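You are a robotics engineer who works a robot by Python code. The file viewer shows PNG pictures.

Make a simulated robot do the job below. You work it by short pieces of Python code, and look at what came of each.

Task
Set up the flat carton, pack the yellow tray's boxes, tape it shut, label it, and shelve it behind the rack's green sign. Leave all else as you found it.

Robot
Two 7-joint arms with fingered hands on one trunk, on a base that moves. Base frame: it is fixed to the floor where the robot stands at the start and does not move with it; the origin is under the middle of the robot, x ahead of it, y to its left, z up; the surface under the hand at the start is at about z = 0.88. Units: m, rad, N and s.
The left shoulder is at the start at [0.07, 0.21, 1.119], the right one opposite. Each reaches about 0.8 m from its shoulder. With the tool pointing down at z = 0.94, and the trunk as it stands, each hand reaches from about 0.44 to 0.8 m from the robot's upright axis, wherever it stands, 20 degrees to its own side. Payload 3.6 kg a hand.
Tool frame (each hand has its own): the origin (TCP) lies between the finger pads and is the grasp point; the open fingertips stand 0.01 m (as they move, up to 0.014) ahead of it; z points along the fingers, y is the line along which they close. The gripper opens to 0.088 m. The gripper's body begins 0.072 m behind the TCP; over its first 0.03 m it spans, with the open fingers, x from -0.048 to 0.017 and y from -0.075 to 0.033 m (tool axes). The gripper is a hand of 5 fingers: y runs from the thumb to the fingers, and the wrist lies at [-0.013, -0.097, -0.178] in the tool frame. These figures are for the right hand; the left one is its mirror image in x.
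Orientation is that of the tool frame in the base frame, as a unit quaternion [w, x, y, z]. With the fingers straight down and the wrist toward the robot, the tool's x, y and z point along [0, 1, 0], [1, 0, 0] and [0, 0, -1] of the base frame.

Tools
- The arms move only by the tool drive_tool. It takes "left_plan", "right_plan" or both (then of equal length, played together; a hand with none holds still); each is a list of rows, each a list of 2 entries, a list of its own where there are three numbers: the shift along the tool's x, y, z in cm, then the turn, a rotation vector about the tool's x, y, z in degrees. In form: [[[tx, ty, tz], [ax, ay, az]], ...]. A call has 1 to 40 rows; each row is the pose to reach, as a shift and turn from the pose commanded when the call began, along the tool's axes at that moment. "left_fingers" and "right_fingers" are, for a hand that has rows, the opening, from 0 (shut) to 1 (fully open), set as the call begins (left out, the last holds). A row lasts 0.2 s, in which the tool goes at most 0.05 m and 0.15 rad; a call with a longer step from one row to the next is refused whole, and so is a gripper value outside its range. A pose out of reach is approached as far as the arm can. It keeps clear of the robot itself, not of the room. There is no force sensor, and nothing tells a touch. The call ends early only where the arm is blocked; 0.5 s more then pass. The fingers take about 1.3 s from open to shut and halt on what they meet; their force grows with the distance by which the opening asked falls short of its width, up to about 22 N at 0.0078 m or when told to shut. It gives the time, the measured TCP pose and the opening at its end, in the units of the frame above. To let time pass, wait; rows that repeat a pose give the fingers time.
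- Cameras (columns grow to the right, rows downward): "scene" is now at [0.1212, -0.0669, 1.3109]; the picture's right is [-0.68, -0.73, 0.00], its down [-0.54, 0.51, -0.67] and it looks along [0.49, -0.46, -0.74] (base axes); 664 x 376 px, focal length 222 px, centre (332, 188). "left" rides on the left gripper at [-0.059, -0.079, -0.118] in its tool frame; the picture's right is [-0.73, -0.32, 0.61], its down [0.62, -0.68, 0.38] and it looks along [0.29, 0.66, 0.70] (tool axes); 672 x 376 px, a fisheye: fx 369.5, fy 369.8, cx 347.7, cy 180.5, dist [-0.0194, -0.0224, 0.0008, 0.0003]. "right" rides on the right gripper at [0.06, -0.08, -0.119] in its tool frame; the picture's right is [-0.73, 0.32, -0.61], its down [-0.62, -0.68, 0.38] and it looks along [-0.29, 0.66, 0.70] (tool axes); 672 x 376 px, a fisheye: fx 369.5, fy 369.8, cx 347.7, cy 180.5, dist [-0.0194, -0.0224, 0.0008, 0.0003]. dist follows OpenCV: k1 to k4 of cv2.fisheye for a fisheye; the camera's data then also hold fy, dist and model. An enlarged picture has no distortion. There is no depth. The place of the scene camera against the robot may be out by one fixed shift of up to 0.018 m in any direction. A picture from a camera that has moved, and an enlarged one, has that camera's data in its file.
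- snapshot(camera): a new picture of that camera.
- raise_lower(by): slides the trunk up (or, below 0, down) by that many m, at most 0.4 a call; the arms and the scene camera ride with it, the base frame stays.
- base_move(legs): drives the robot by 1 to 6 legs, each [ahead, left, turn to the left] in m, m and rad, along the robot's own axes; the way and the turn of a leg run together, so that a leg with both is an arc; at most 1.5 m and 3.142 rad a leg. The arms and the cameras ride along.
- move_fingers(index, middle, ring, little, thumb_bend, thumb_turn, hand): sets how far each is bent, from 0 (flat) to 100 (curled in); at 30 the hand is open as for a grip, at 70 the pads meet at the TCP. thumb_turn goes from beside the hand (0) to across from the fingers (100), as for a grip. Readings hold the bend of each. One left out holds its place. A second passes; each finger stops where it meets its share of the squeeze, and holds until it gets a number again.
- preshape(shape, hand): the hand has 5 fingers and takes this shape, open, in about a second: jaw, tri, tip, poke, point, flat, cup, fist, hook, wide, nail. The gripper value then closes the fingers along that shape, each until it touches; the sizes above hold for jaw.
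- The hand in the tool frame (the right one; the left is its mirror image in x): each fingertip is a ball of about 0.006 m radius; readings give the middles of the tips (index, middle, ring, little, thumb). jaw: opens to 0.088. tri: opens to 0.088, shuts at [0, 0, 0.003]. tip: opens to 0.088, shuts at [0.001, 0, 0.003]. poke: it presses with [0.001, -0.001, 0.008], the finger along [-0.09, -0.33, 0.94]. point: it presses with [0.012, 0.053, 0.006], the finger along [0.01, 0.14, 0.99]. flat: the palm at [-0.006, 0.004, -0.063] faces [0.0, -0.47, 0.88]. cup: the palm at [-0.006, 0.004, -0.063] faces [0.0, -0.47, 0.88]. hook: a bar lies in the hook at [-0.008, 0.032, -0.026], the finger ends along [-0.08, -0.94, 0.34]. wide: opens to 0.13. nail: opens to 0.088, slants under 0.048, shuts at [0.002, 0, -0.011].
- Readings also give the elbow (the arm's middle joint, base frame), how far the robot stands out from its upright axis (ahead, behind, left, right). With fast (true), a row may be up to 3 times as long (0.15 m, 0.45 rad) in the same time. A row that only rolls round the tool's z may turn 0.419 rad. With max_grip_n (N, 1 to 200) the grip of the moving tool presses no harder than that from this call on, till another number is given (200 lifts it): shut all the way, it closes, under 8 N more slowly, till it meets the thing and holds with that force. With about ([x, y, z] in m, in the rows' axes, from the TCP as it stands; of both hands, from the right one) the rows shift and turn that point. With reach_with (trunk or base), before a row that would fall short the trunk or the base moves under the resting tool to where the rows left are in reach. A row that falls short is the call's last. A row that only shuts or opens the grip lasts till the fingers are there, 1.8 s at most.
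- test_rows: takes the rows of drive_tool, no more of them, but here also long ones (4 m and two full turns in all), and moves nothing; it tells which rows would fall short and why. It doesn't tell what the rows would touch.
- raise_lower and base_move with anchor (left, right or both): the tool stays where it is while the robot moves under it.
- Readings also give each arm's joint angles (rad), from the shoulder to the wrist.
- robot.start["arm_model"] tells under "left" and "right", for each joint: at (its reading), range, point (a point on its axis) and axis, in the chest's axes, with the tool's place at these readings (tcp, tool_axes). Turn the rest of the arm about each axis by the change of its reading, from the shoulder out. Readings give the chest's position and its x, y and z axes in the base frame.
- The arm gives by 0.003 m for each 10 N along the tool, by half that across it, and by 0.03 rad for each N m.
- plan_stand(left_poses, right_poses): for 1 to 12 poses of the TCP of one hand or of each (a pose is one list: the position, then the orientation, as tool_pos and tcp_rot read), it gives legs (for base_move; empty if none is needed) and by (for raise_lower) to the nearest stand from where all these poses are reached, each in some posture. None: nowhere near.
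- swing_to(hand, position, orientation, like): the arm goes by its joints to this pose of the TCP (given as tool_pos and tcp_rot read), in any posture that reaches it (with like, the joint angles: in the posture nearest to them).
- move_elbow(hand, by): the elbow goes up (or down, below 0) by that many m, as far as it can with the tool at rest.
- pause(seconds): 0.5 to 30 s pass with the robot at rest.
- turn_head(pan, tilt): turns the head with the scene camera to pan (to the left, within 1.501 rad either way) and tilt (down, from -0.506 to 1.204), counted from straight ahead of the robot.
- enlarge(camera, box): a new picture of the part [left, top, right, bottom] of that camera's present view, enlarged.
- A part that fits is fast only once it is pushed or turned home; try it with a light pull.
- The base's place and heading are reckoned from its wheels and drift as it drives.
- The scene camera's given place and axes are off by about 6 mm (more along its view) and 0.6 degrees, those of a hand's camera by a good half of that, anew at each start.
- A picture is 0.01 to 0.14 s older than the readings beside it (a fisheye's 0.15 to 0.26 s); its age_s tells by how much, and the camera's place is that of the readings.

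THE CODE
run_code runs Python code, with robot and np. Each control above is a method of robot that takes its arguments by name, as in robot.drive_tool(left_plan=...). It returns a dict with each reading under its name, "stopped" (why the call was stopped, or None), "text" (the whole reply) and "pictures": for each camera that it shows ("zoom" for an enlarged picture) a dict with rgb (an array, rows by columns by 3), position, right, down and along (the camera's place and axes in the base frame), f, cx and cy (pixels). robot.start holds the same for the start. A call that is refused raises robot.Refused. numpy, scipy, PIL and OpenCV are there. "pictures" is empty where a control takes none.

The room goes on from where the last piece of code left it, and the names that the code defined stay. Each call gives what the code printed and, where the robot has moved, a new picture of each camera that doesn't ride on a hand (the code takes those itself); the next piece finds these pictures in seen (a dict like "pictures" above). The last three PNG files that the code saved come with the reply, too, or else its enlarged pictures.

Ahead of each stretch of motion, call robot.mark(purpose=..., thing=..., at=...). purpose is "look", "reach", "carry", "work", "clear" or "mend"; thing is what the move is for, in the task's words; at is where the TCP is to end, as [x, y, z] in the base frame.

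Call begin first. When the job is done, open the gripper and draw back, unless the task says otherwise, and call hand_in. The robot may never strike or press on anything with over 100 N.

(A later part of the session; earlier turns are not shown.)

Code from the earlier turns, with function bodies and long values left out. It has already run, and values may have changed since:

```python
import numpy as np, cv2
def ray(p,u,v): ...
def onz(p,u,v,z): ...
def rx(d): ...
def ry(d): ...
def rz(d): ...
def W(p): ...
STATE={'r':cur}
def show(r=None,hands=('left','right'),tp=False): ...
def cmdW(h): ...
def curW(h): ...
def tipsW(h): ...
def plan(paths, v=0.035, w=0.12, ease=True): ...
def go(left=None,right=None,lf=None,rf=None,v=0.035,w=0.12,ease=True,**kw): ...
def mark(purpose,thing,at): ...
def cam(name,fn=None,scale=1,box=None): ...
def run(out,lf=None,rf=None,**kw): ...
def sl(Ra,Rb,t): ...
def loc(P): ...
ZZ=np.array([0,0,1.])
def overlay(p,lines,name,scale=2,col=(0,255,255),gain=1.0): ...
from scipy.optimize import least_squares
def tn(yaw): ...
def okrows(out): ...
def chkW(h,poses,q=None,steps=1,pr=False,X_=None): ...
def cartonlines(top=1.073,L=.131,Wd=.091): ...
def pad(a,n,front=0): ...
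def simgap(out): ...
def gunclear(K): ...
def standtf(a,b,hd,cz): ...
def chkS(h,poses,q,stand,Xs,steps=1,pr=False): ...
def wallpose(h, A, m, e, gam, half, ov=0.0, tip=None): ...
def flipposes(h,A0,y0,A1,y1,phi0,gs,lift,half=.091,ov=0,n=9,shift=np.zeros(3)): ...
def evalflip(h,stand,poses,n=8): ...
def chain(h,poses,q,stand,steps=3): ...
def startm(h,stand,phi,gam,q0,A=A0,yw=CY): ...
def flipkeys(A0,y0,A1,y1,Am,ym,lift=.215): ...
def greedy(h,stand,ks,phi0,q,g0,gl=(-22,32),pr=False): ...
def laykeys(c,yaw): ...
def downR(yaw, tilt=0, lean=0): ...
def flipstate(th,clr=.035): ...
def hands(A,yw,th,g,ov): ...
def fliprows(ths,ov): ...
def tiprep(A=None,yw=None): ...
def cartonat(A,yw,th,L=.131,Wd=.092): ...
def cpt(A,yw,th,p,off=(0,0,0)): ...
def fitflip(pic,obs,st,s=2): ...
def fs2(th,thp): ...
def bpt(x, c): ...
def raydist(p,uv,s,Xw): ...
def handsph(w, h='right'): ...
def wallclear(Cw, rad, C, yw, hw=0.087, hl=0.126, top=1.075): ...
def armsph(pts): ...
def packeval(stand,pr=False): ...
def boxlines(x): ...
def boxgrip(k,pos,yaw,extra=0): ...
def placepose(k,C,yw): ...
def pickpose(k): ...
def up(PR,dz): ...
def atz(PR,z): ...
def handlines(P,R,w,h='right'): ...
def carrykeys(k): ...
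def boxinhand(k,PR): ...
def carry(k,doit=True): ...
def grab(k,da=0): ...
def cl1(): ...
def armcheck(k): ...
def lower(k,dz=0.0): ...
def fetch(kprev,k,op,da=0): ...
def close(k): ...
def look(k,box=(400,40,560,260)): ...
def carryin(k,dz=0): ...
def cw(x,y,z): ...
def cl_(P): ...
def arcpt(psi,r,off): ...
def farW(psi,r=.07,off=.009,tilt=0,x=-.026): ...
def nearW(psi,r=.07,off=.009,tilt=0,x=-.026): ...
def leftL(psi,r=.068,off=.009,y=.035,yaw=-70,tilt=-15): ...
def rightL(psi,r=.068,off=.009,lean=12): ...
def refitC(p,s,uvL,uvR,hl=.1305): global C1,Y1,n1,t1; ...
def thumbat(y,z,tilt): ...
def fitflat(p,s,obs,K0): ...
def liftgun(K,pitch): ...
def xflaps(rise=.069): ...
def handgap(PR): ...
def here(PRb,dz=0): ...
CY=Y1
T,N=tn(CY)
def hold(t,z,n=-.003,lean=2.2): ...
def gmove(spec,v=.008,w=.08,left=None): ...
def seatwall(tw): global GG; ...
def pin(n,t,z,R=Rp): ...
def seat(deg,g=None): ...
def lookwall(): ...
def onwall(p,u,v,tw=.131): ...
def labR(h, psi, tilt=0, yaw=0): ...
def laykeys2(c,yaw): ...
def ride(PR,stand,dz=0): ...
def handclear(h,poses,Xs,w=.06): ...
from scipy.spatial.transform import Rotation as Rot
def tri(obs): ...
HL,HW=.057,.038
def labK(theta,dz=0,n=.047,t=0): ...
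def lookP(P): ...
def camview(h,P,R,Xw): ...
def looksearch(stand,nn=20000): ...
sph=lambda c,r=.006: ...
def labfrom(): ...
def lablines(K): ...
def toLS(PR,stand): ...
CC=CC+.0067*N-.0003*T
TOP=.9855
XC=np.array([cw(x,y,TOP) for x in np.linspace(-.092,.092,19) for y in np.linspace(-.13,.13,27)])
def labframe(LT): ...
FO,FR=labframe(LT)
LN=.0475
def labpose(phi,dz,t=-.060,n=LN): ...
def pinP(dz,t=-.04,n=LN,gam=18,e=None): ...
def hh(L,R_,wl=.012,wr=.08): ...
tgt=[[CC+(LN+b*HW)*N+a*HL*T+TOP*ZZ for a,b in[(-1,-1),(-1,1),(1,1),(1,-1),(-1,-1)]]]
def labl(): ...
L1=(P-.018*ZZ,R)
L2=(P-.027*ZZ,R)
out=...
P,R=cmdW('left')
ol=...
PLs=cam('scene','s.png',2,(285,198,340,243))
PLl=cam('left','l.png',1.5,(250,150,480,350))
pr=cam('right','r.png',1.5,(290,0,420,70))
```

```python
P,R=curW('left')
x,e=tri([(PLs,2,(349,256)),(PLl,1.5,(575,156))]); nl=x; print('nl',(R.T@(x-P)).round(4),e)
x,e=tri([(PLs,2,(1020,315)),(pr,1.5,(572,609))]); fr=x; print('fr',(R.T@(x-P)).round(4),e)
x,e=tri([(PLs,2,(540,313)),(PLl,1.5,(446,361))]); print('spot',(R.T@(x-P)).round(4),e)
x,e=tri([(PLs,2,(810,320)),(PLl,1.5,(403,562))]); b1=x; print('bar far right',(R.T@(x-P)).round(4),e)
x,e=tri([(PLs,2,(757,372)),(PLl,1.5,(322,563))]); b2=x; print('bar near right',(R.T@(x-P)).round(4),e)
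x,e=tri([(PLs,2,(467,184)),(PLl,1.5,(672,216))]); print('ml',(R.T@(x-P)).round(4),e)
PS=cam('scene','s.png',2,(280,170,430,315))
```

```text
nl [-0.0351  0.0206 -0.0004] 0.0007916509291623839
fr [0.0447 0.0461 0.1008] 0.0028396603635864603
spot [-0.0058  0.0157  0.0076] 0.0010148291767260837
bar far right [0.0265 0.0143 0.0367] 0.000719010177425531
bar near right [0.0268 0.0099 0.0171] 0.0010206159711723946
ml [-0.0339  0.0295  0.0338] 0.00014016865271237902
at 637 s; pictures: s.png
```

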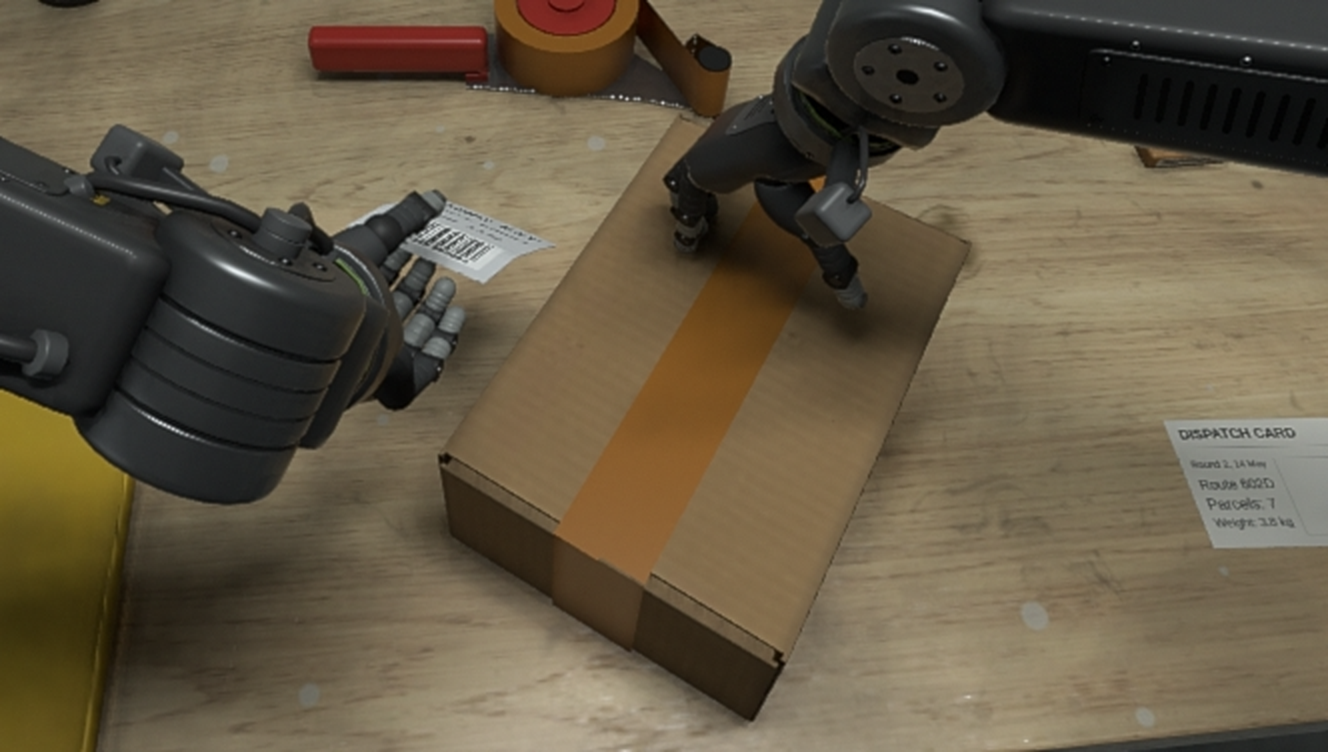

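```python
zt=.9865
c=[onz(PS,u/2,v/2,.983) for u,v in[(680,116),(970,243),(441,455),(783,663)]]; c0=[loc(onz(PS,u/2,v/2,.983)) for u,v in[(693,113),(984,243),(450,445),(790,656)]]
d=np.array([loc(x) for x in c])-np.array(c0); print(d.round(4))
dn,dt=d[:,0].mean(),d[:,1].mean(); dyaw=np.degrees((d[:2,0].mean()-d[2:,0].mean())/.26); print(dn,dt,dyaw)
CC=CC+dn*N+dt*T; CY=CY+dyaw; T,N=tn(CY); C1=CC.copy(); Y1=CY
XC=np.array([cw(x,y,TOP) for x in np.linspace(-.092,.092,19) for y in np.linspace(-.13,.13,27)])
tgt=[[CC+(LN+b*HW)*N+a*HL*T+TOP*ZZ for a,b in[(-1,-1),(-1,1),(1,1),(1,-1),(-1,-1)]]]
overlay(PS,cartonlines(TOP,.13,.092)+tgt,'s.png',2)
H=cv2.getPerspectiveTransform(np.float32([(370,375),(595,364),(598,118),(394,127)]),np.float32([(0,HW),(0,-HW),(2*HL,-HW),(2*HL,HW)]))
lab=cv2.perspectiveTransform(np.float32([[(558,326),(559,270),(409,333),(414,278)]]),H)[0]; print(lab)
P,R=curW('left')
obs=[(PLs,2,(349,256),(0,HW)),(PLs,2,(790,447),(0,-HW)),(PLl,1.5,(575,156),(0,HW)),(PLs,2,(757,372),lab[0]),(PLs,2,(810,320),lab[1]),(PLl,1.5,(322,563),lab[0]),(PLl,1.5,(403,562),lab[1]),(PLl,1.5,(562,264),lab[2]),(PLl,1.5,(627,290),lab[3])]
def fitpanel(obs,O0,R0):
    def f(x):
        Rr=Rot.from_rotvec(x[3:]).as_matrix()@R0; r=[]
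        for p,s,uv,G in obs:
            Xw=O0+x[:3]+Rr@np.array([G[0],G[1],0]); o,d=ray(p,uv[0]/s,uv[1]/s); e=Xw-o; r+=list((e-d*(e@d))*1000)
        return r
    s=least_squares(f,np.zeros(6)); print(np.linalg.norm(s.fun.reshape(-1,3),axis=1).round(1)); return O0+s.x[:3],Rot.from_rotvec(s.x[3:]).as_matrix()@R0
O,Rp=fitpanel(obs,P+R@np.array([.002,.012,0]),R@FR)
PO,PR_=R.T@(O-P),R.T@Rp; print(PO.round(4),PR_.round(3))
print('index centre in panel axes',(PR_.T@(np.array(STATE['r']['left_fingertips'][0])-PO)).round(4),'middle',(PR_.T@(np.array(STATE['r']['left_fingertips'][1])-PO)).round(4))
print('fr in panel axes',(Rp.T@(fr-O)).round(4))
```

```text
[[0.0057 0.0066 0.    ]
 [0.0067 0.0043 0.    ]
 [0.0007 0.0067 0.    ]
 [0.0014 0.0043 0.    ]]
0.003620892426704169 0.005460470118407255 1.1315150630921254
[[ 0.017  -0.0251]
 [ 0.0418 -0.0249]
 [ 0.0171  0.026 ]
 [ 0.0412  0.0259]]
[1.2 0.9 1.  0.4 1.9 1.7 1.1 0.4 0.2]
[ 0.0021  0.0105 -0.0012] [[ 0.019 -0.977 -0.21 ]
 [ 0.265  0.208 -0.942]
 [ 0.964 -0.037  0.263]]
index centre in panel axes [ 0.0065  0.0081 -0.0051] middle [ 0.0064 -0.0051 -0.0081]
fr in panel axes [ 0.1087 -0.0381 -0.0157]
at 637 s; pictures: s.png
```

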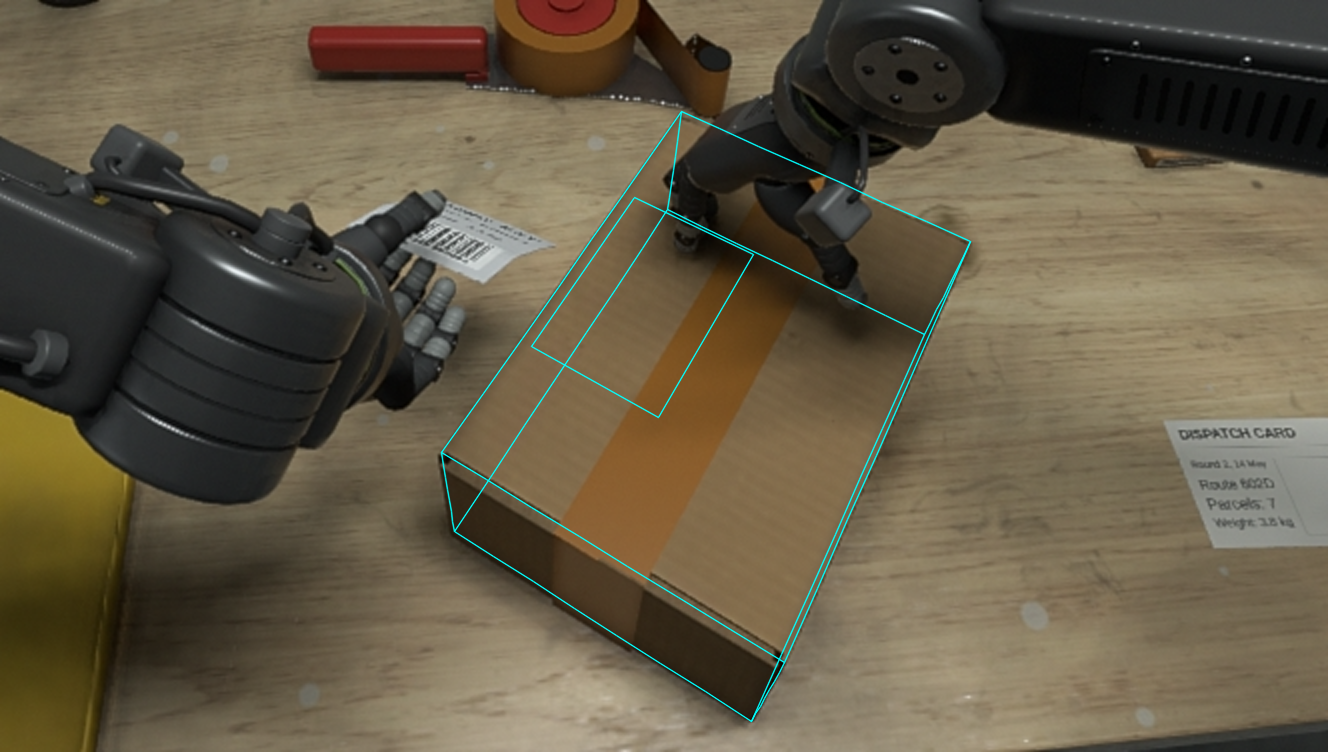

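```python
def panelpose(sig,t,z,n=LN,roll=0):
    R=rz(CY-90)@ry(sig)@rx(roll)@PR_.T; return CC+n*N+t*T+(TOP+z)*ZZ-R@PO,R
path=[panelpose(34,.027,.086),panelpose(35,.029,.072),panelpose(37,.040,.056),panelpose(40,.044,.045),panelpose(44,.045,.035),panelpose(48,.0444,.029)]
print(chkW('left',path,X_=XC,steps=3,pr=True)); print(handclear('left',path,XC,.027))
for t in(-.004,-.01): print(t,hh(path[-1],pinP(-.004,t=t),.027),hh(path[-1],pinP(.03,t=t),.027))
pre=pinP(.06,t=-.04,n=LN-.05); print([hh(p_,pre,.027) for p_ in path])
L0=cmdW('left'); print(loc(L0[0]),loc(path[0][0]))
out=plan({'left':[L0,((L0[0]+path[0][0])/2+[0,0,.012],sl(L0[1],path[0][1],.5)),path[0]],'right':[pinP(.03,t=-.041,n=LN-.01),pre,pre]},.018,.09)
print(len(out['left']),min(hh(a,b,.027) for a,b in zip(out['left'],out['right'])))
assert okrows(out)
mark('mend','label',path[-1][0])
run(out); show()
PLs=cam('scene',None,1,(315,185,405,265)); overlay(PLs,tgt,'s.png',2)
pr=cam('right'); overlay(pr,tgt,'r.png',2,gain=1.2)
PLl=cam('left',None,1,(250,150,480,350)); overlay(PLl,tgt,'l.png',1.5)
```

```text
l [ 1.78  0.15 -2.2   2.14  0.71 -1.09 -1.51] 0.32 elb [ 0.43 -0.17  1.4 ] [0.379, 0.188, 0.071, 0.191]
   l [ 1.69  0.19 -2.16  2.12  0.69 -1.13 -1.57] 0.28 elb [ 0.43 -0.16  1.37] [0.364, 0.176, 0.058, 0.179]
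   l [ 1.67  0.18 -2.18  2.12  0.69 -1.13 -1.57] 0.29 elb [ 0.43 -0.16  1.36] [0.357, 0.165, 0.044, 0.165]
   l [ 1.66  0.17 -2.19  2.09  0.74 -1.1  -1.6 ] 0.31 elb [ 0.43 -0.16  1.36] [0.354, 0.16, 0.036, 0.158]
   l [ 1.66  0.16 -2.19  2.05  0.84 -1.07 -1.66] 0.34 elb [ 0.43 -0.17  1.36] [0.353, 0.157, 0.03, 0.152]
   l [ 1.67  0.14 -2.19  2.    0.95 -1.04 -1.74] 0.38 elb [ 0.43 -0.17  1.36] [0.352, 0.157, 0.028, 0.149]
(0.28, 0.028, array([ 1.6693,  0.1375, -2.19  ,  1.9995,  0.953 , -1.0382, -1.7404]))
[0.06, 0.046, 0.032, 0.022, 0.013, 0.008]
-0.004 0.007 0.013
-0.01 0.012 0.018
[0.049, 0.048, 0.057, 0.059, 0.06, 0.059]
[0.1362 0.0757 1.0746] [0.0473 0.0224 1.0813]
9 0.049
t 643.7 stopped None base [0.011, -0.3684, -0.146] chest [ 0.034  -0.3694  1.3506]
left W [ 0.4694 -0.4511  1.0819] err mm [-0.3  0.5  0.6] deg [-0.  -0.2 -0. ] w 0.0256 bend [57.0, 58.0, 58.0, 58.0, 57.0, 100.0] q [1.593, 0.267, -2.035, 2.147, 0.663, -1.239, -1.682] elb [ 0.43 -0.14  1.35]
right W [ 0.4588 -0.5625  1.0709] err mm [ 0.3 -0.7  0.7] deg [-0.1 -0.2  0.1] w 0.0812 bend [31.0, 30.0, 30.0, 30.0, 35.0, 97.0] q [1.429, 0.911, -1.66, 2.014, 1.335, -1.119, 0.201] elb [ 0.27 -0.82  1.32]
at 645 s; pictures: scene, s.png, r.png, l.png
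```

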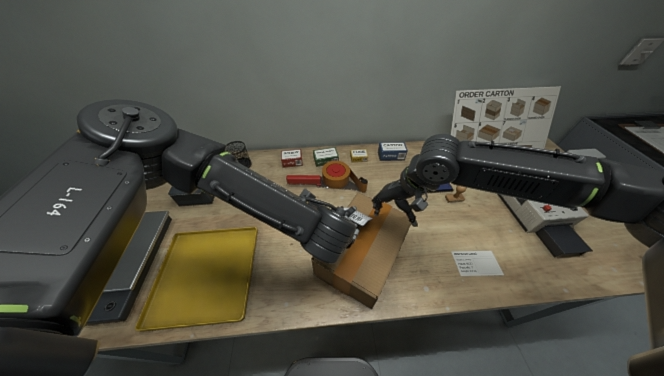

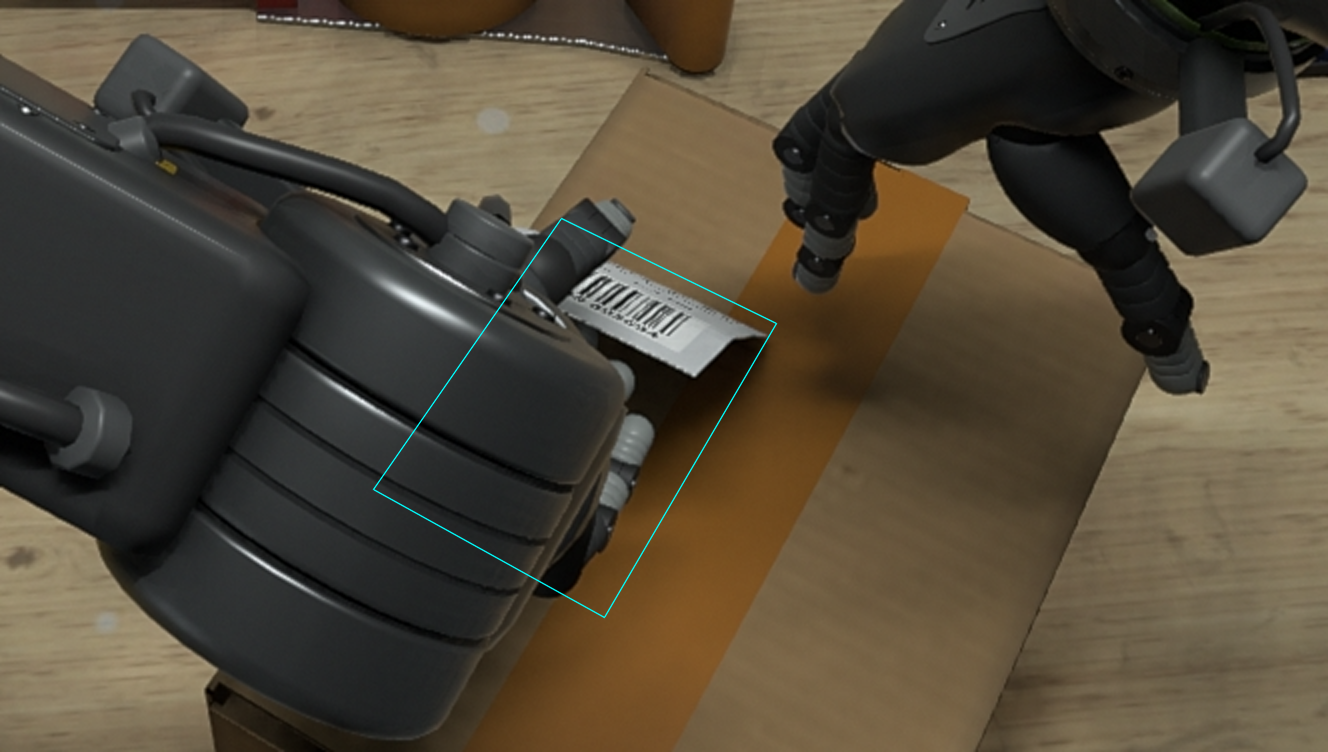

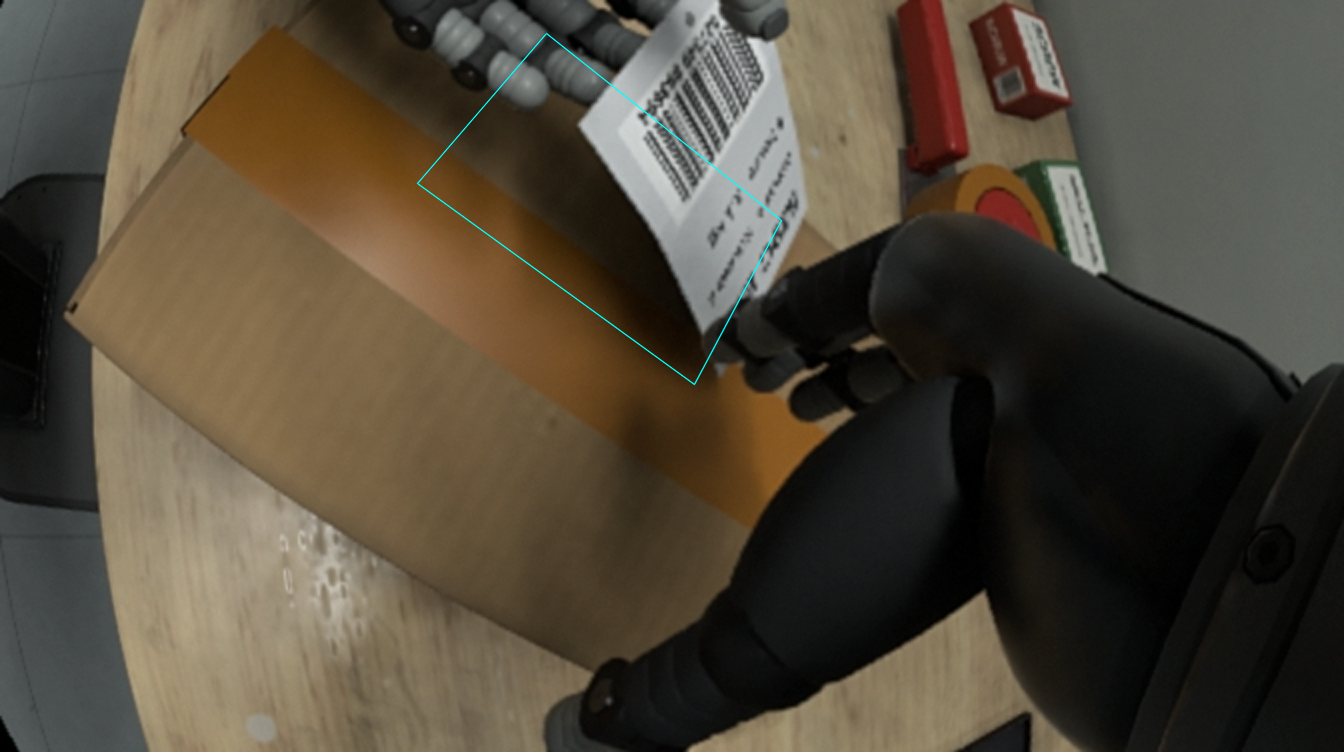

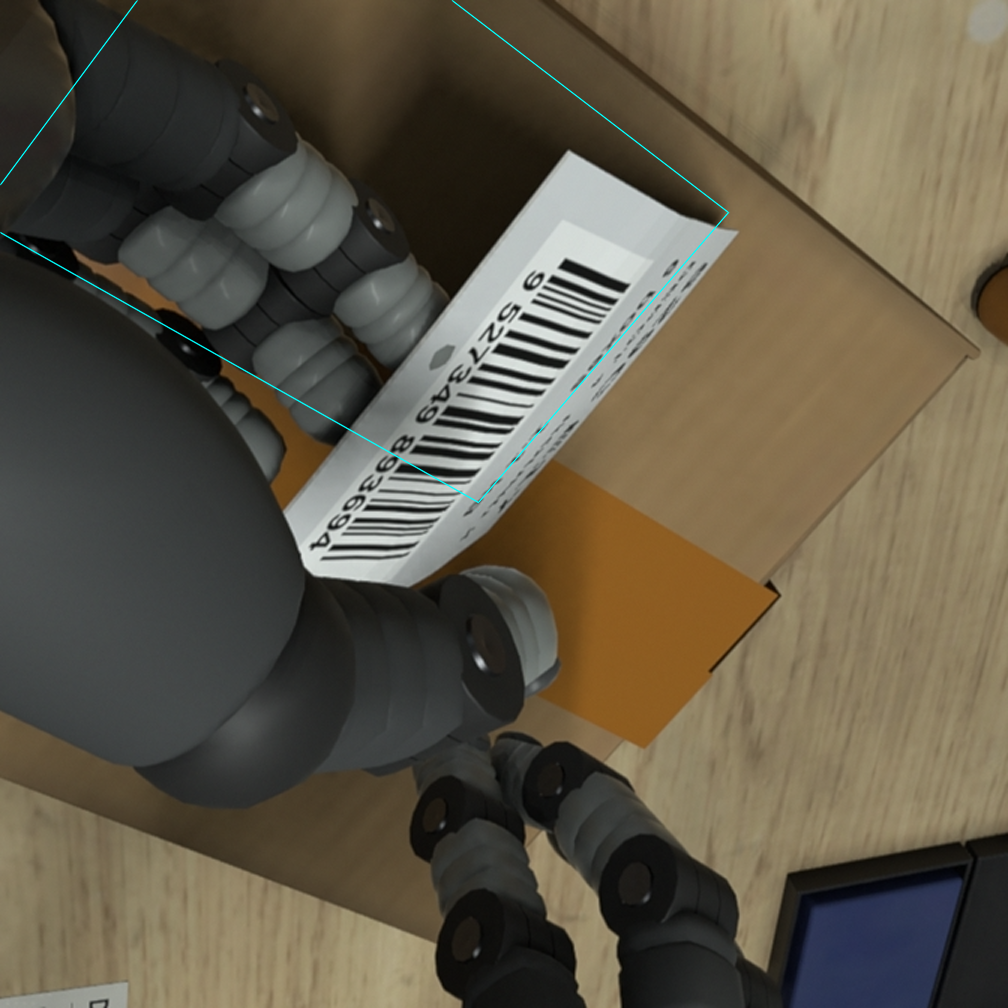

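```python
for nm,o_ in [('fr',[(PLs,2,(767,339)),(pr,2,(720,378))]),('nr',[(PLs,2,(696,377)),(pr,2,(580,126))]),('fl',[(PLl,1.5,(738,232)),(pr,2,(806,213))])]:
    x,e=tri(o_); print(nm,(loc(x)-[0,0,TOP]).round(4),round(e,4))
print('left edge',[loc(onz(PLl,u/1.5,v/1.5,TOP-.001)).round(4) for u,v in[(552,0),(978,353)]],'tape',[loc(onz(PLl,u/1.5,v/1.5,TOP+.001)).round(4) for u,v in[(553,463),(778,596),(643,747)]])
print('tape by scene',[loc(onz(PLs,u/2,v/2,TOP+.001)).round(4) for u,v in[(968,203),(675,748),(468,748)]])
print('tape by right',[loc(onz(pr,u/2,v/2,TOP+.001)).round(4) for u,v in[(277,27),(184,132),(750,527),(822,430)]])
```

```text
fr [ 0.0152 -0.0623 -0.0083] 0.0069
nr [0.0065 0.0271 0.0886] 0.0005
fl [ 0.0852 -0.0572  0.0113] 0.0031
left edge [array([ 0.096 , -0.0006,  0.9845]), array([ 0.0939, -0.1307,  0.9845])] tape [array([ 0.025 , -0.0639,  0.9865]), array([ 0.0254, -0.1338,  0.9865]), array([-0.0217, -0.1348,  0.9865])]
tape by scene [array([-0.0242, -0.1308,  0.9865]), array([-0.0242,  0.0804,  0.9865]), array([0.0229, 0.1094, 0.9865])]
tape by right [array([0.0244, 0.133 , 0.9865]), array([-0.0231,  0.132 ,  0.9865]), array([-0.0224, -0.1008,  0.9865]), array([ 0.0241, -0.1112,  0.9865])]
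at 645 s; pictures: none, as the robot has not moved
```

```python
sh=lambda PR,d:(PR[0]+d,PR[1])
lp=[sh(p_,.002*N) for p_ in path[1:]]; lp+= [lp[-1]]*3
rp=[pinP(.056,t=-.04,n=LN-.045),pinP(.05,t=-.038,n=LN-.03),pinP(.043,t=-.034,n=LN-.016),pinP(.035,t=-.028,n=LN-.006),pinP(.026,t=-.02),pinP(.012,t=-.011),pinP(.003,t=-.009),pinP(-.005,t=-.009)]
out=plan({'left':lp,'right':rp},[.01,.011,.011,.01,.009,.008,.005,.003])
print(len(out['left']),min(hh(a,b,.027) for a,b in zip(out['left'],out['right']))); assert okrows(out)
run(out); show(); print([(loc(np.array(t))-[0,0,TOP]).round(4).tolist() for t in tipsW('right')]); print([(loc(np.array(t))-[0,0,TOP]).round(4).tolist() for t in tipsW('left')])
PLs=cam('scene',None,1,(315,185,405,265)); overlay(PLs,tgt,'s.png',2)
pr=cam('right'); overlay(pr,tgt,'r.png',2,gain=1.2)
PLl=cam('left',None,1,(250,130,480,330)); overlay(PLl,tgt,'l.png',1.5)
```

```text
16 0.011
t 652.9 stopped None base [0.011, -0.3684, -0.146] chest [ 0.0323 -0.3677  1.35  ]
left W [ 0.4598 -0.4388  1.0222] err mm [ 1.1  2.2 -0.6] deg [ 0. -0.  0.] w 0.0268 bend [59.0, 58.0, 58.0, 58.0, 57.0, 100.0] q [1.546, 0.227, -2.075, 2.004, 0.899, -1.154, -1.841] elb [ 0.43 -0.15  1.33]
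right W [ 0.4644 -0.5008  1.0101] err mm [1.1 2.4 4.9] deg [ 0.7 -1.2  0.1] w 0.0809 bend [31.0, 31.0, 30.0, 30.0, 35.0, 97.0] q [1.316, 0.709, -1.719, 1.909, 1.148, -1.03, 0.358] elb [ 0.3  -0.78  1.28]
[[0.0499, -0.0018, 0.0073], [0.0499, -0.0156, 0.0065], [0.0503, -0.0304, 0.0097], [0.0513, -0.042, 0.0262], [-0.0427, 0.002, 0.0387]]
[[0.061, 0.0448, 0.0201], [0.0468, 0.0466, 0.0181], [0.0332, 0.0521, 0.016], [0.0212, 0.0628, 0.0188], [0.048, 0.0263, 0.0507]]
at 655 s; pictures: scene, s.png, r.png, l.png
```

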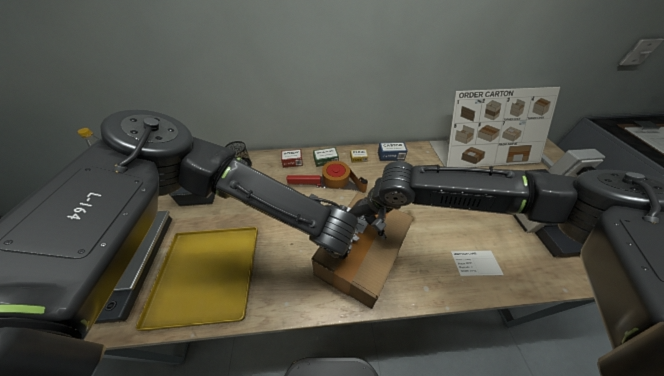

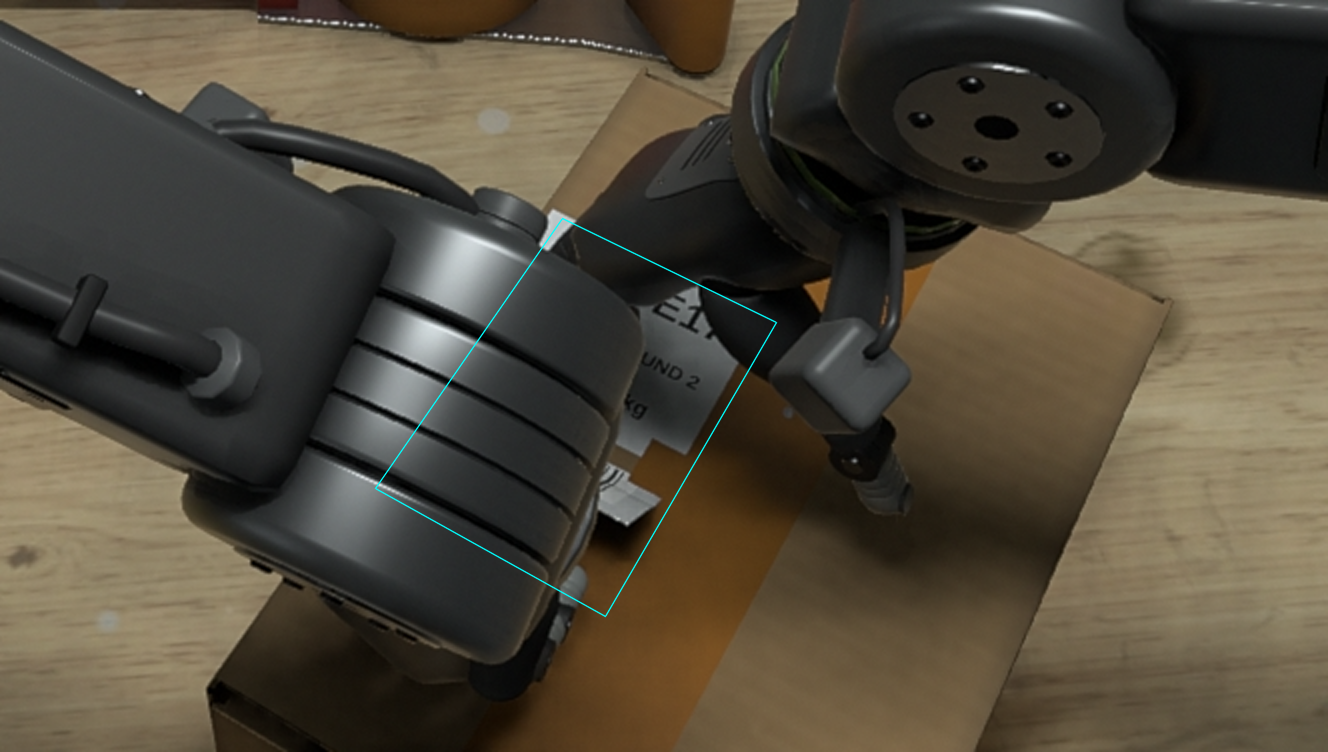

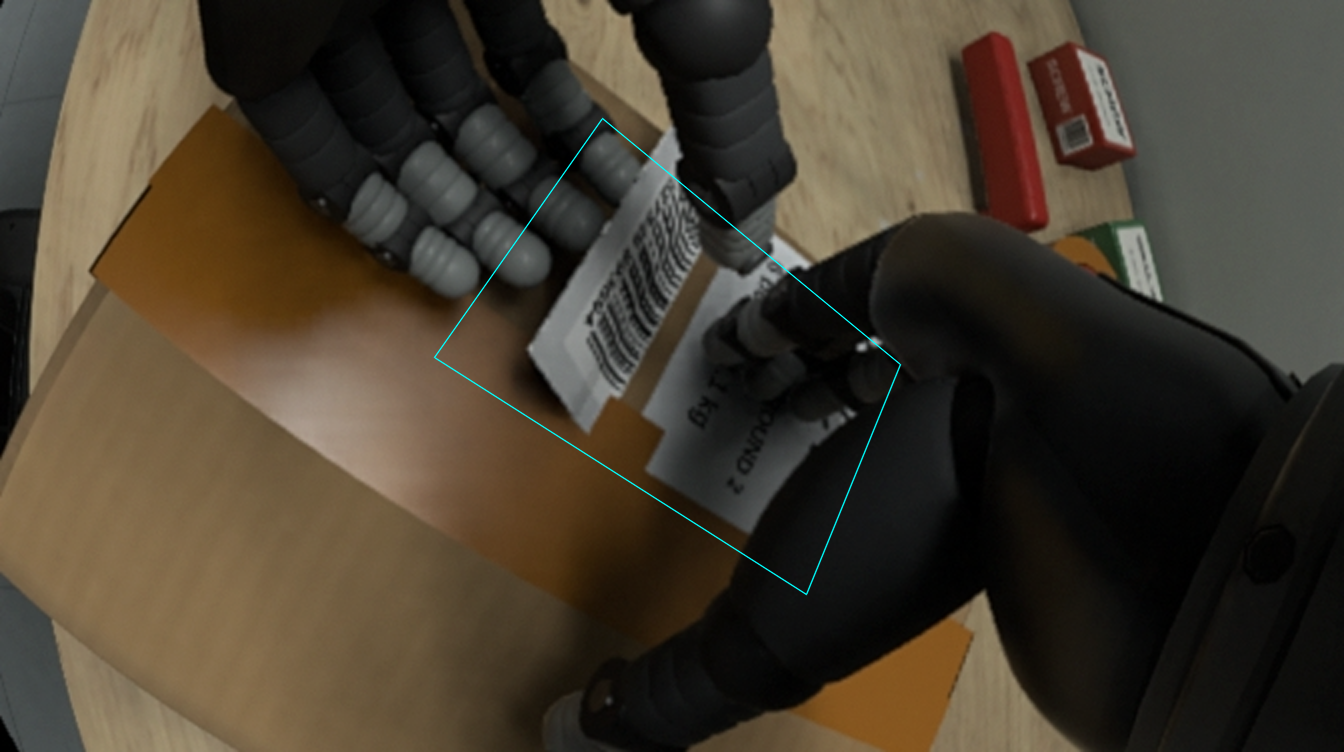

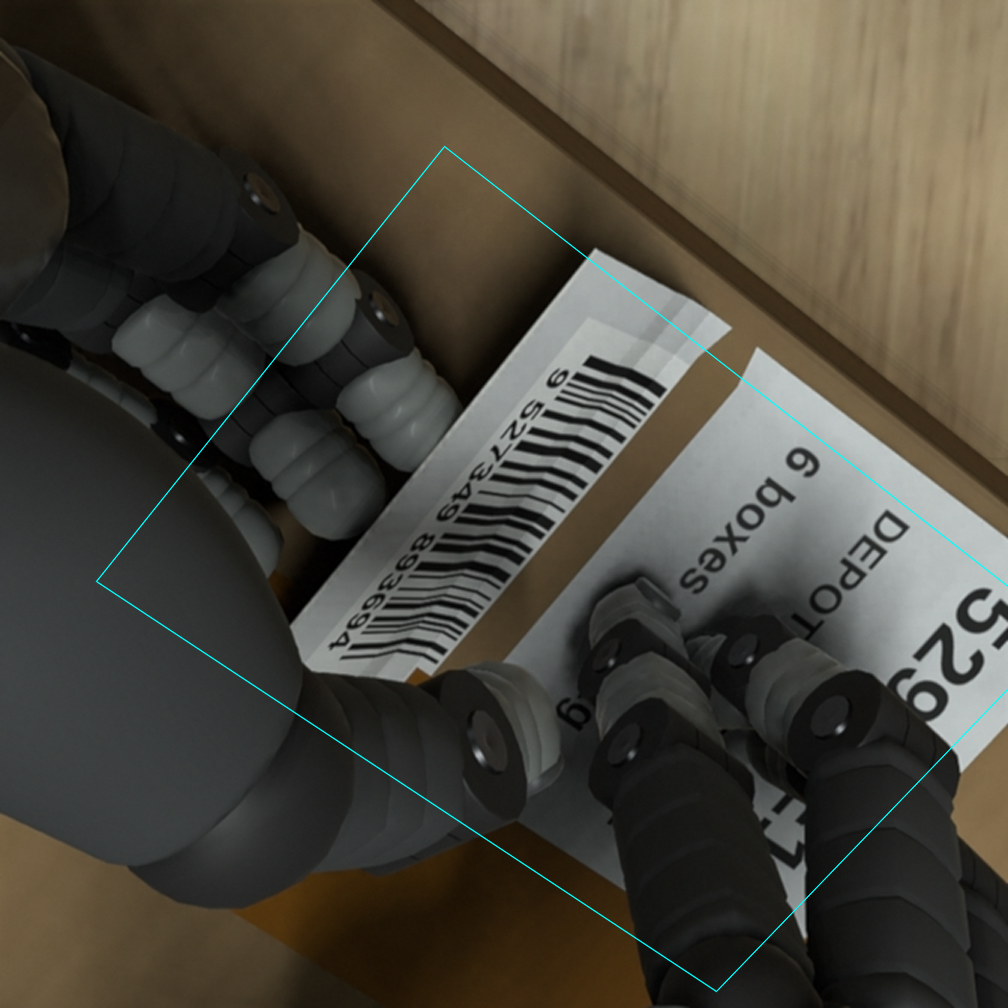

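```python
print('label left edge',[loc(onz(PLl,u/1.5,v/1.5,TOP+.0005)).round(4) for u,v in[(757,348),(1005,542)]],'carton edge',[loc(onz(PLl,u/1.5,v/1.5,TOP-.002)).round(4) for u,v in[(410,0),(1005,473)]])
print('label right edge',[loc(onz(PLs,u/2,v/2,TOP+.001)).round(4) for u,v in[(684,454),(738,368)]],[loc(onz(pr,u/2,v/2,TOP+.001)).round(4) for u,v in[(646,468),(750,533)]],'fl',loc(onz(PLs,551/2,209/2,TOP+.001)).round(4))
P,R=cmdW('left')
go(left=[(P+.012*T+.001*ZZ,R)],v=.003); show()
pr=cam('right'); overlay(pr,tgt,'r.png',2,gain=1.2)
PLl=cam('left',None,1,(250,130,480,330)); overlay(PLl,tgt,'l.png',1.5)
```

```text
label left edge [array([0.09  , 0.0071, 0.986 ]), array([ 0.0902, -0.04  ,  0.986 ])] carton edge [array([0.0971, 0.0716, 0.9835]), array([ 0.0976, -0.0343,  0.9835])]
label right edge [array([0.0132, 0.0001, 0.9865]), array([ 0.0124, -0.0351,  0.9865])] [array([0.0154, 0.0015, 0.9865]), array([ 0.0156, -0.032 ,  0.9865])] fl [ 0.0898 -0.0576  0.9865]
t 658.4 stopped None base [0.011, -0.3684, -0.146] chest [ 0.032  -0.3691  1.3519]
left W [ 0.4485 -0.4341  1.0237] err mm [-0.6 -0.2 -0.1] deg [ 0.1 -0.1  0.2] w 0.0268 bend [59.0, 58.0, 58.0, 58.0, 57.0, 100.0] q [1.548, 0.239, -2.08, 2.049, 0.881, -1.173, -1.812] elb [ 0.43 -0.14  1.33]
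right W [ 0.4644 -0.5018  1.0097] err mm [1.1 1.4 4.5] deg [ 0.6 -1.1  0.1] w 0.0808 bend [31.0, 30.0, 30.0, 30.0, 35.0, 97.0] q [1.316, 0.71, -1.719, 1.908, 1.152, -1.031, 0.354] elb [ 0.31 -0.78  1.28]
at 659 s; pictures: scene, r.png, l.png
```

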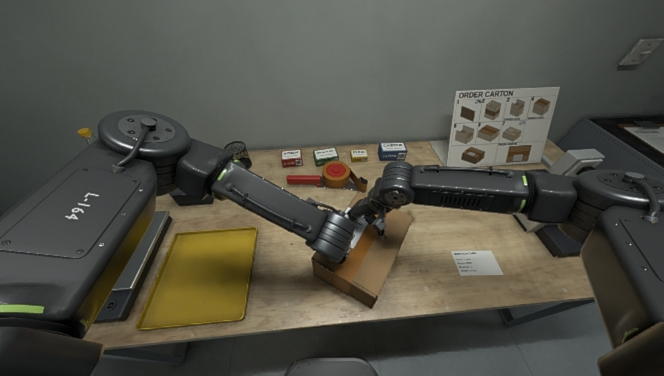

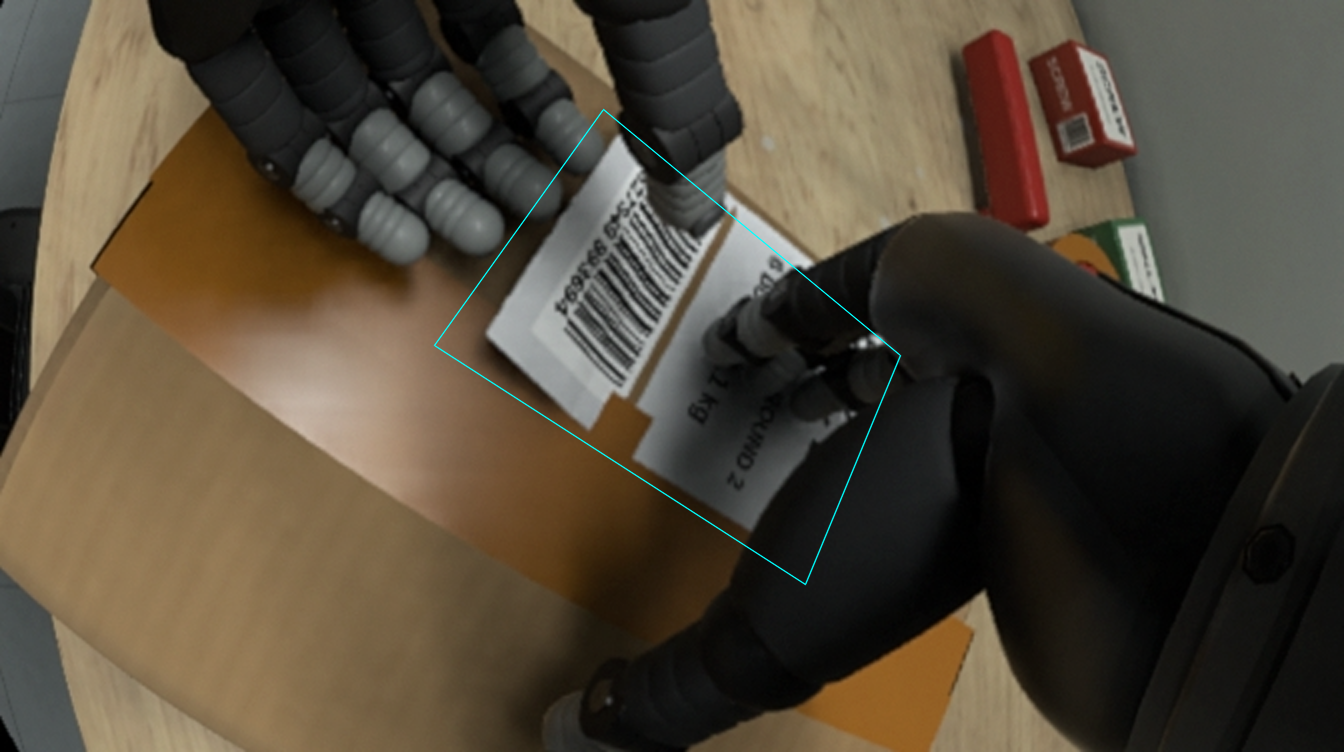

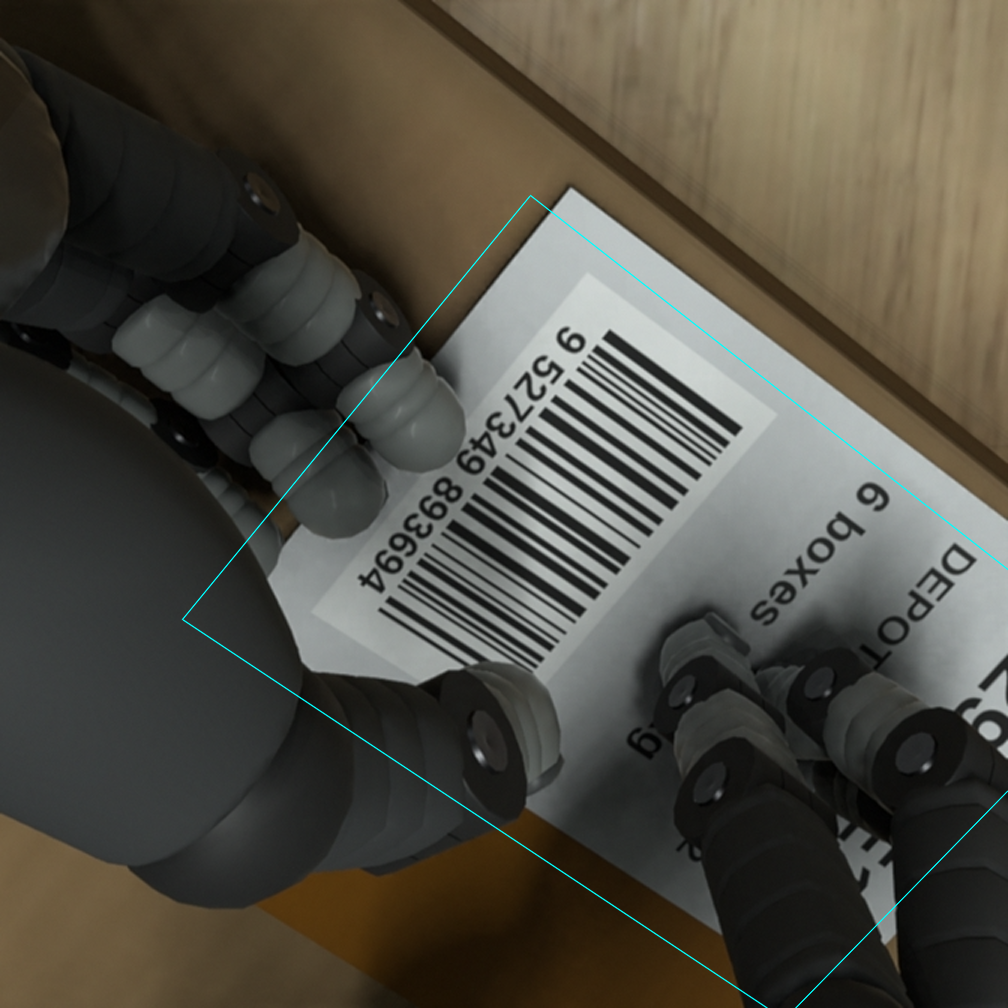

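```python
LN=.051; tgt=[[CC+(LN+b*HW)*N+a*HL*T+TOP*ZZ for a,b in[(-1,-1),(-1,1),(1,1),(1,-1),(-1,-1)]]]
P,R=cmdW('left')
ol=plan({'left':[(P+.012*T+.02*ZZ+.015*N,R),(P+.02*T+.045*ZZ+.15*N,rz(8)@R)]},[.015,.035])['left']
orr=[cmdW('right')]*4+plan({'right':[pinP(-.0035,t=.0,n=.048),pinP(-.003,t=.037,n=.049)]},.009)['right']
n=max(len(ol),len(orr)); out={'left':pad(ol,n),'right':pad(orr,n)}
print(n,min(hh(a,b,.027) for a,b in zip(out['left'],out['right'])),chkW('left',ol,X_=XC,steps=2)[:2],simgap(out)); assert okrows(out)
mark('work','label',orr[-1][0]); run(out); show()
PLs=cam('scene',None,1,(315,185,405,275)); overlay(PLs,tgt+cartonlines(TOP,.13,.092),'s.png',2)
pr=cam('right'); overlay(pr,tgt,'r.png',2,gain=1.2)
```

```text
11 0.024 (0.34, 0.036) [0.021, 0.03, 0.042, 0.061, 0.08, 0.102, 0.113, 0.108, 0.104, 0.099, 0.098]
t 665.3 stopped None base [0.011, -0.3684, -0.146] chest [ 0.0335 -0.3683  1.3508]
left W [ 0.5258 -0.3025  1.0667] err mm [ 3.7 -1.2 -2.1] deg [-0.1  0.2 -0.4] w 0.0268 bend [59.0, 58.0, 58.0, 58.0, 57.0, 100.0] q [1.728, 0.667, -2.135, 2.131, 1.0, -1.051, -2.061] elb [ 0.39 -0.02  1.38]
right W [ 0.428  -0.4697  1.0112] err mm [0.8 4.9 4. ] deg [ 0.2 -0.6  0.1] w 0.0807 bend [31.0, 31.0, 30.0, 30.0, 35.0, 97.0] q [1.29, 0.674, -1.726, 2.03, 1.051, -1.093, 0.522] elb [ 0.31 -0.77  1.27]
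at 666 s; pictures: scene, s.png, r.png
```

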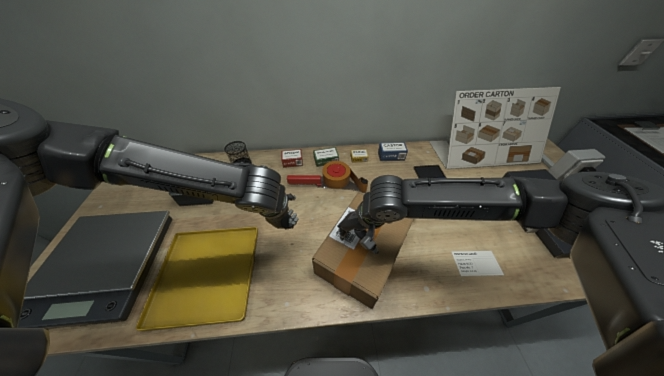

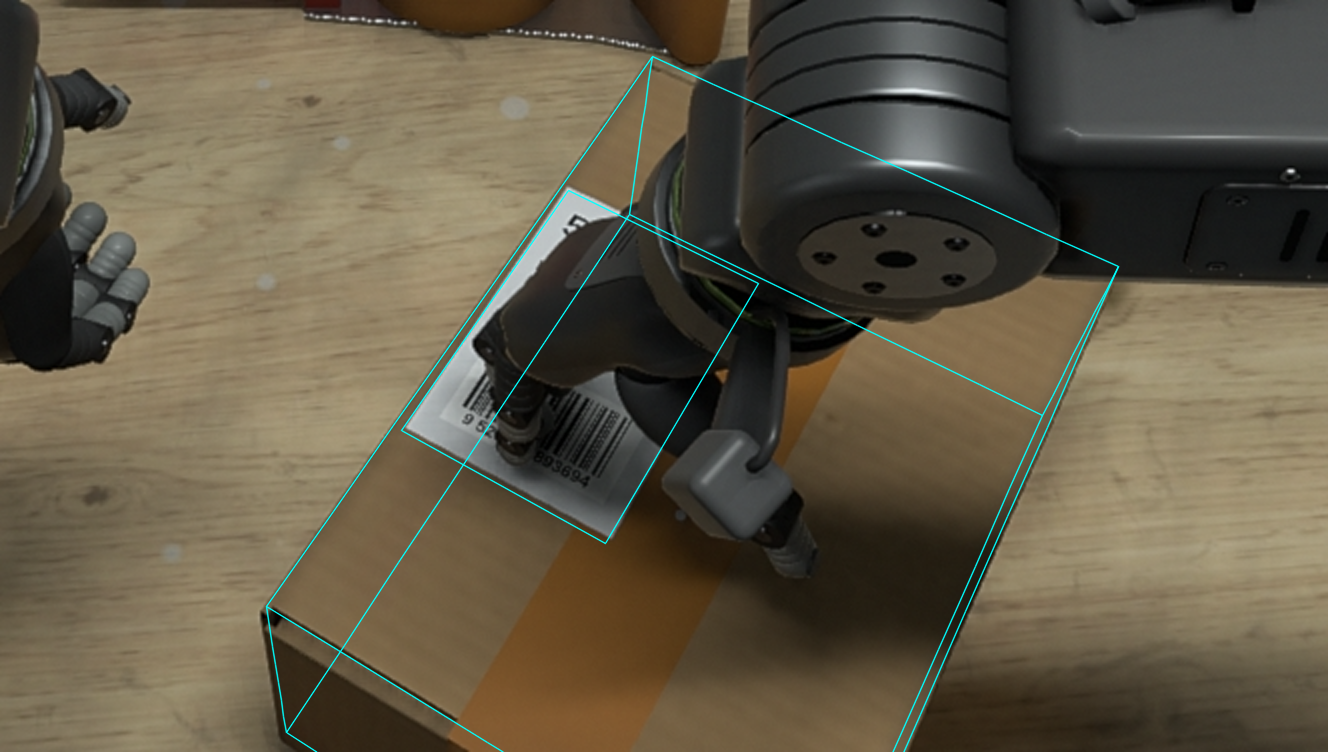

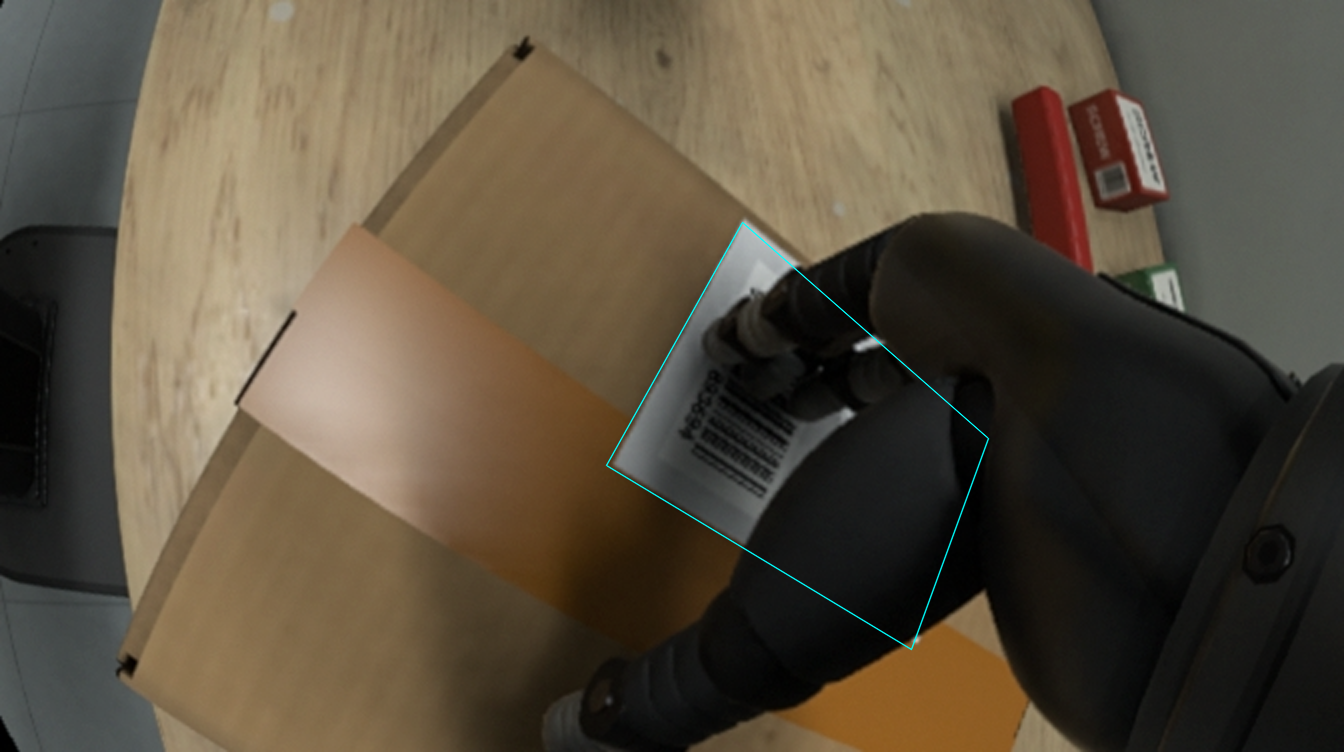

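```python
d=-.003
keys=[pinP(d,t=.039,n=.066),pinP(d,t=.031,n=.074),pinP(d,t=-.031,n=.074),pinP(d,t=-.039,n=.066),pinP(d,t=-.039,n=.031),pinP(d,t=-.031,n=.023),pinP(d,t=.040,n=.023),pinP(.012,t=.043,n=.015),pinP(.06,t=.03,n=-.11)]
out=plan({'right':keys},[.010,.008,.012,.008,.011,.008,.012,.01,.035]); print(len(out['right']),chkW('right',out['right'],X_=XC,steps=1)[:2],min(hh(cmdW('left'),b,.027) for b in out['right']))
assert okrows(out)
k=max(i for i,(P,R) in enumerate(out['right']) if P[2]<pinP(0)[0][2])+1
mark('work','label',out['right'][-1][0]); run(out); show()
PLs=cam('scene',None,1,(305,185,425,315)); overlay(PLs,cartonlines(TOP,.13,.092),'s.png',2)
p=cam('scene','z.png',2,(322,200,385,255))
pr=cam('right','r.png',2)
```

```text
27 (0.08, 0.043) 0.091
t 674.6 stopped None base [0.011, -0.3684, -0.146] chest [ 0.0327 -0.3694  1.3499]
left W [ 0.5258 -0.3028  1.0669] err mm [ 3.7 -1.5 -1.9] deg [ 0.   0.2 -0.3] w 0.0268 bend [59.0, 58.0, 58.0, 58.0, 57.0, 100.0] q [1.745, 0.66, -2.149, 2.133, 1.009, -1.04, -2.056] elb [ 0.39 -0.02  1.38]
right W [ 0.3398 -0.6053  1.0696] err mm [ 1.5  1.4 -0.6] deg [-0.2 -0.1  0.1] w 0.0809 bend [31.0, 30.0, 30.0, 30.0, 35.0, 97.0] q [1.377, 1.288, -1.695, 2.44, 1.208, -1.11, 0.265] elb [ 0.16 -0.88  1.32]
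at 676 s; pictures: scene, s.png, z.png, r.png
```

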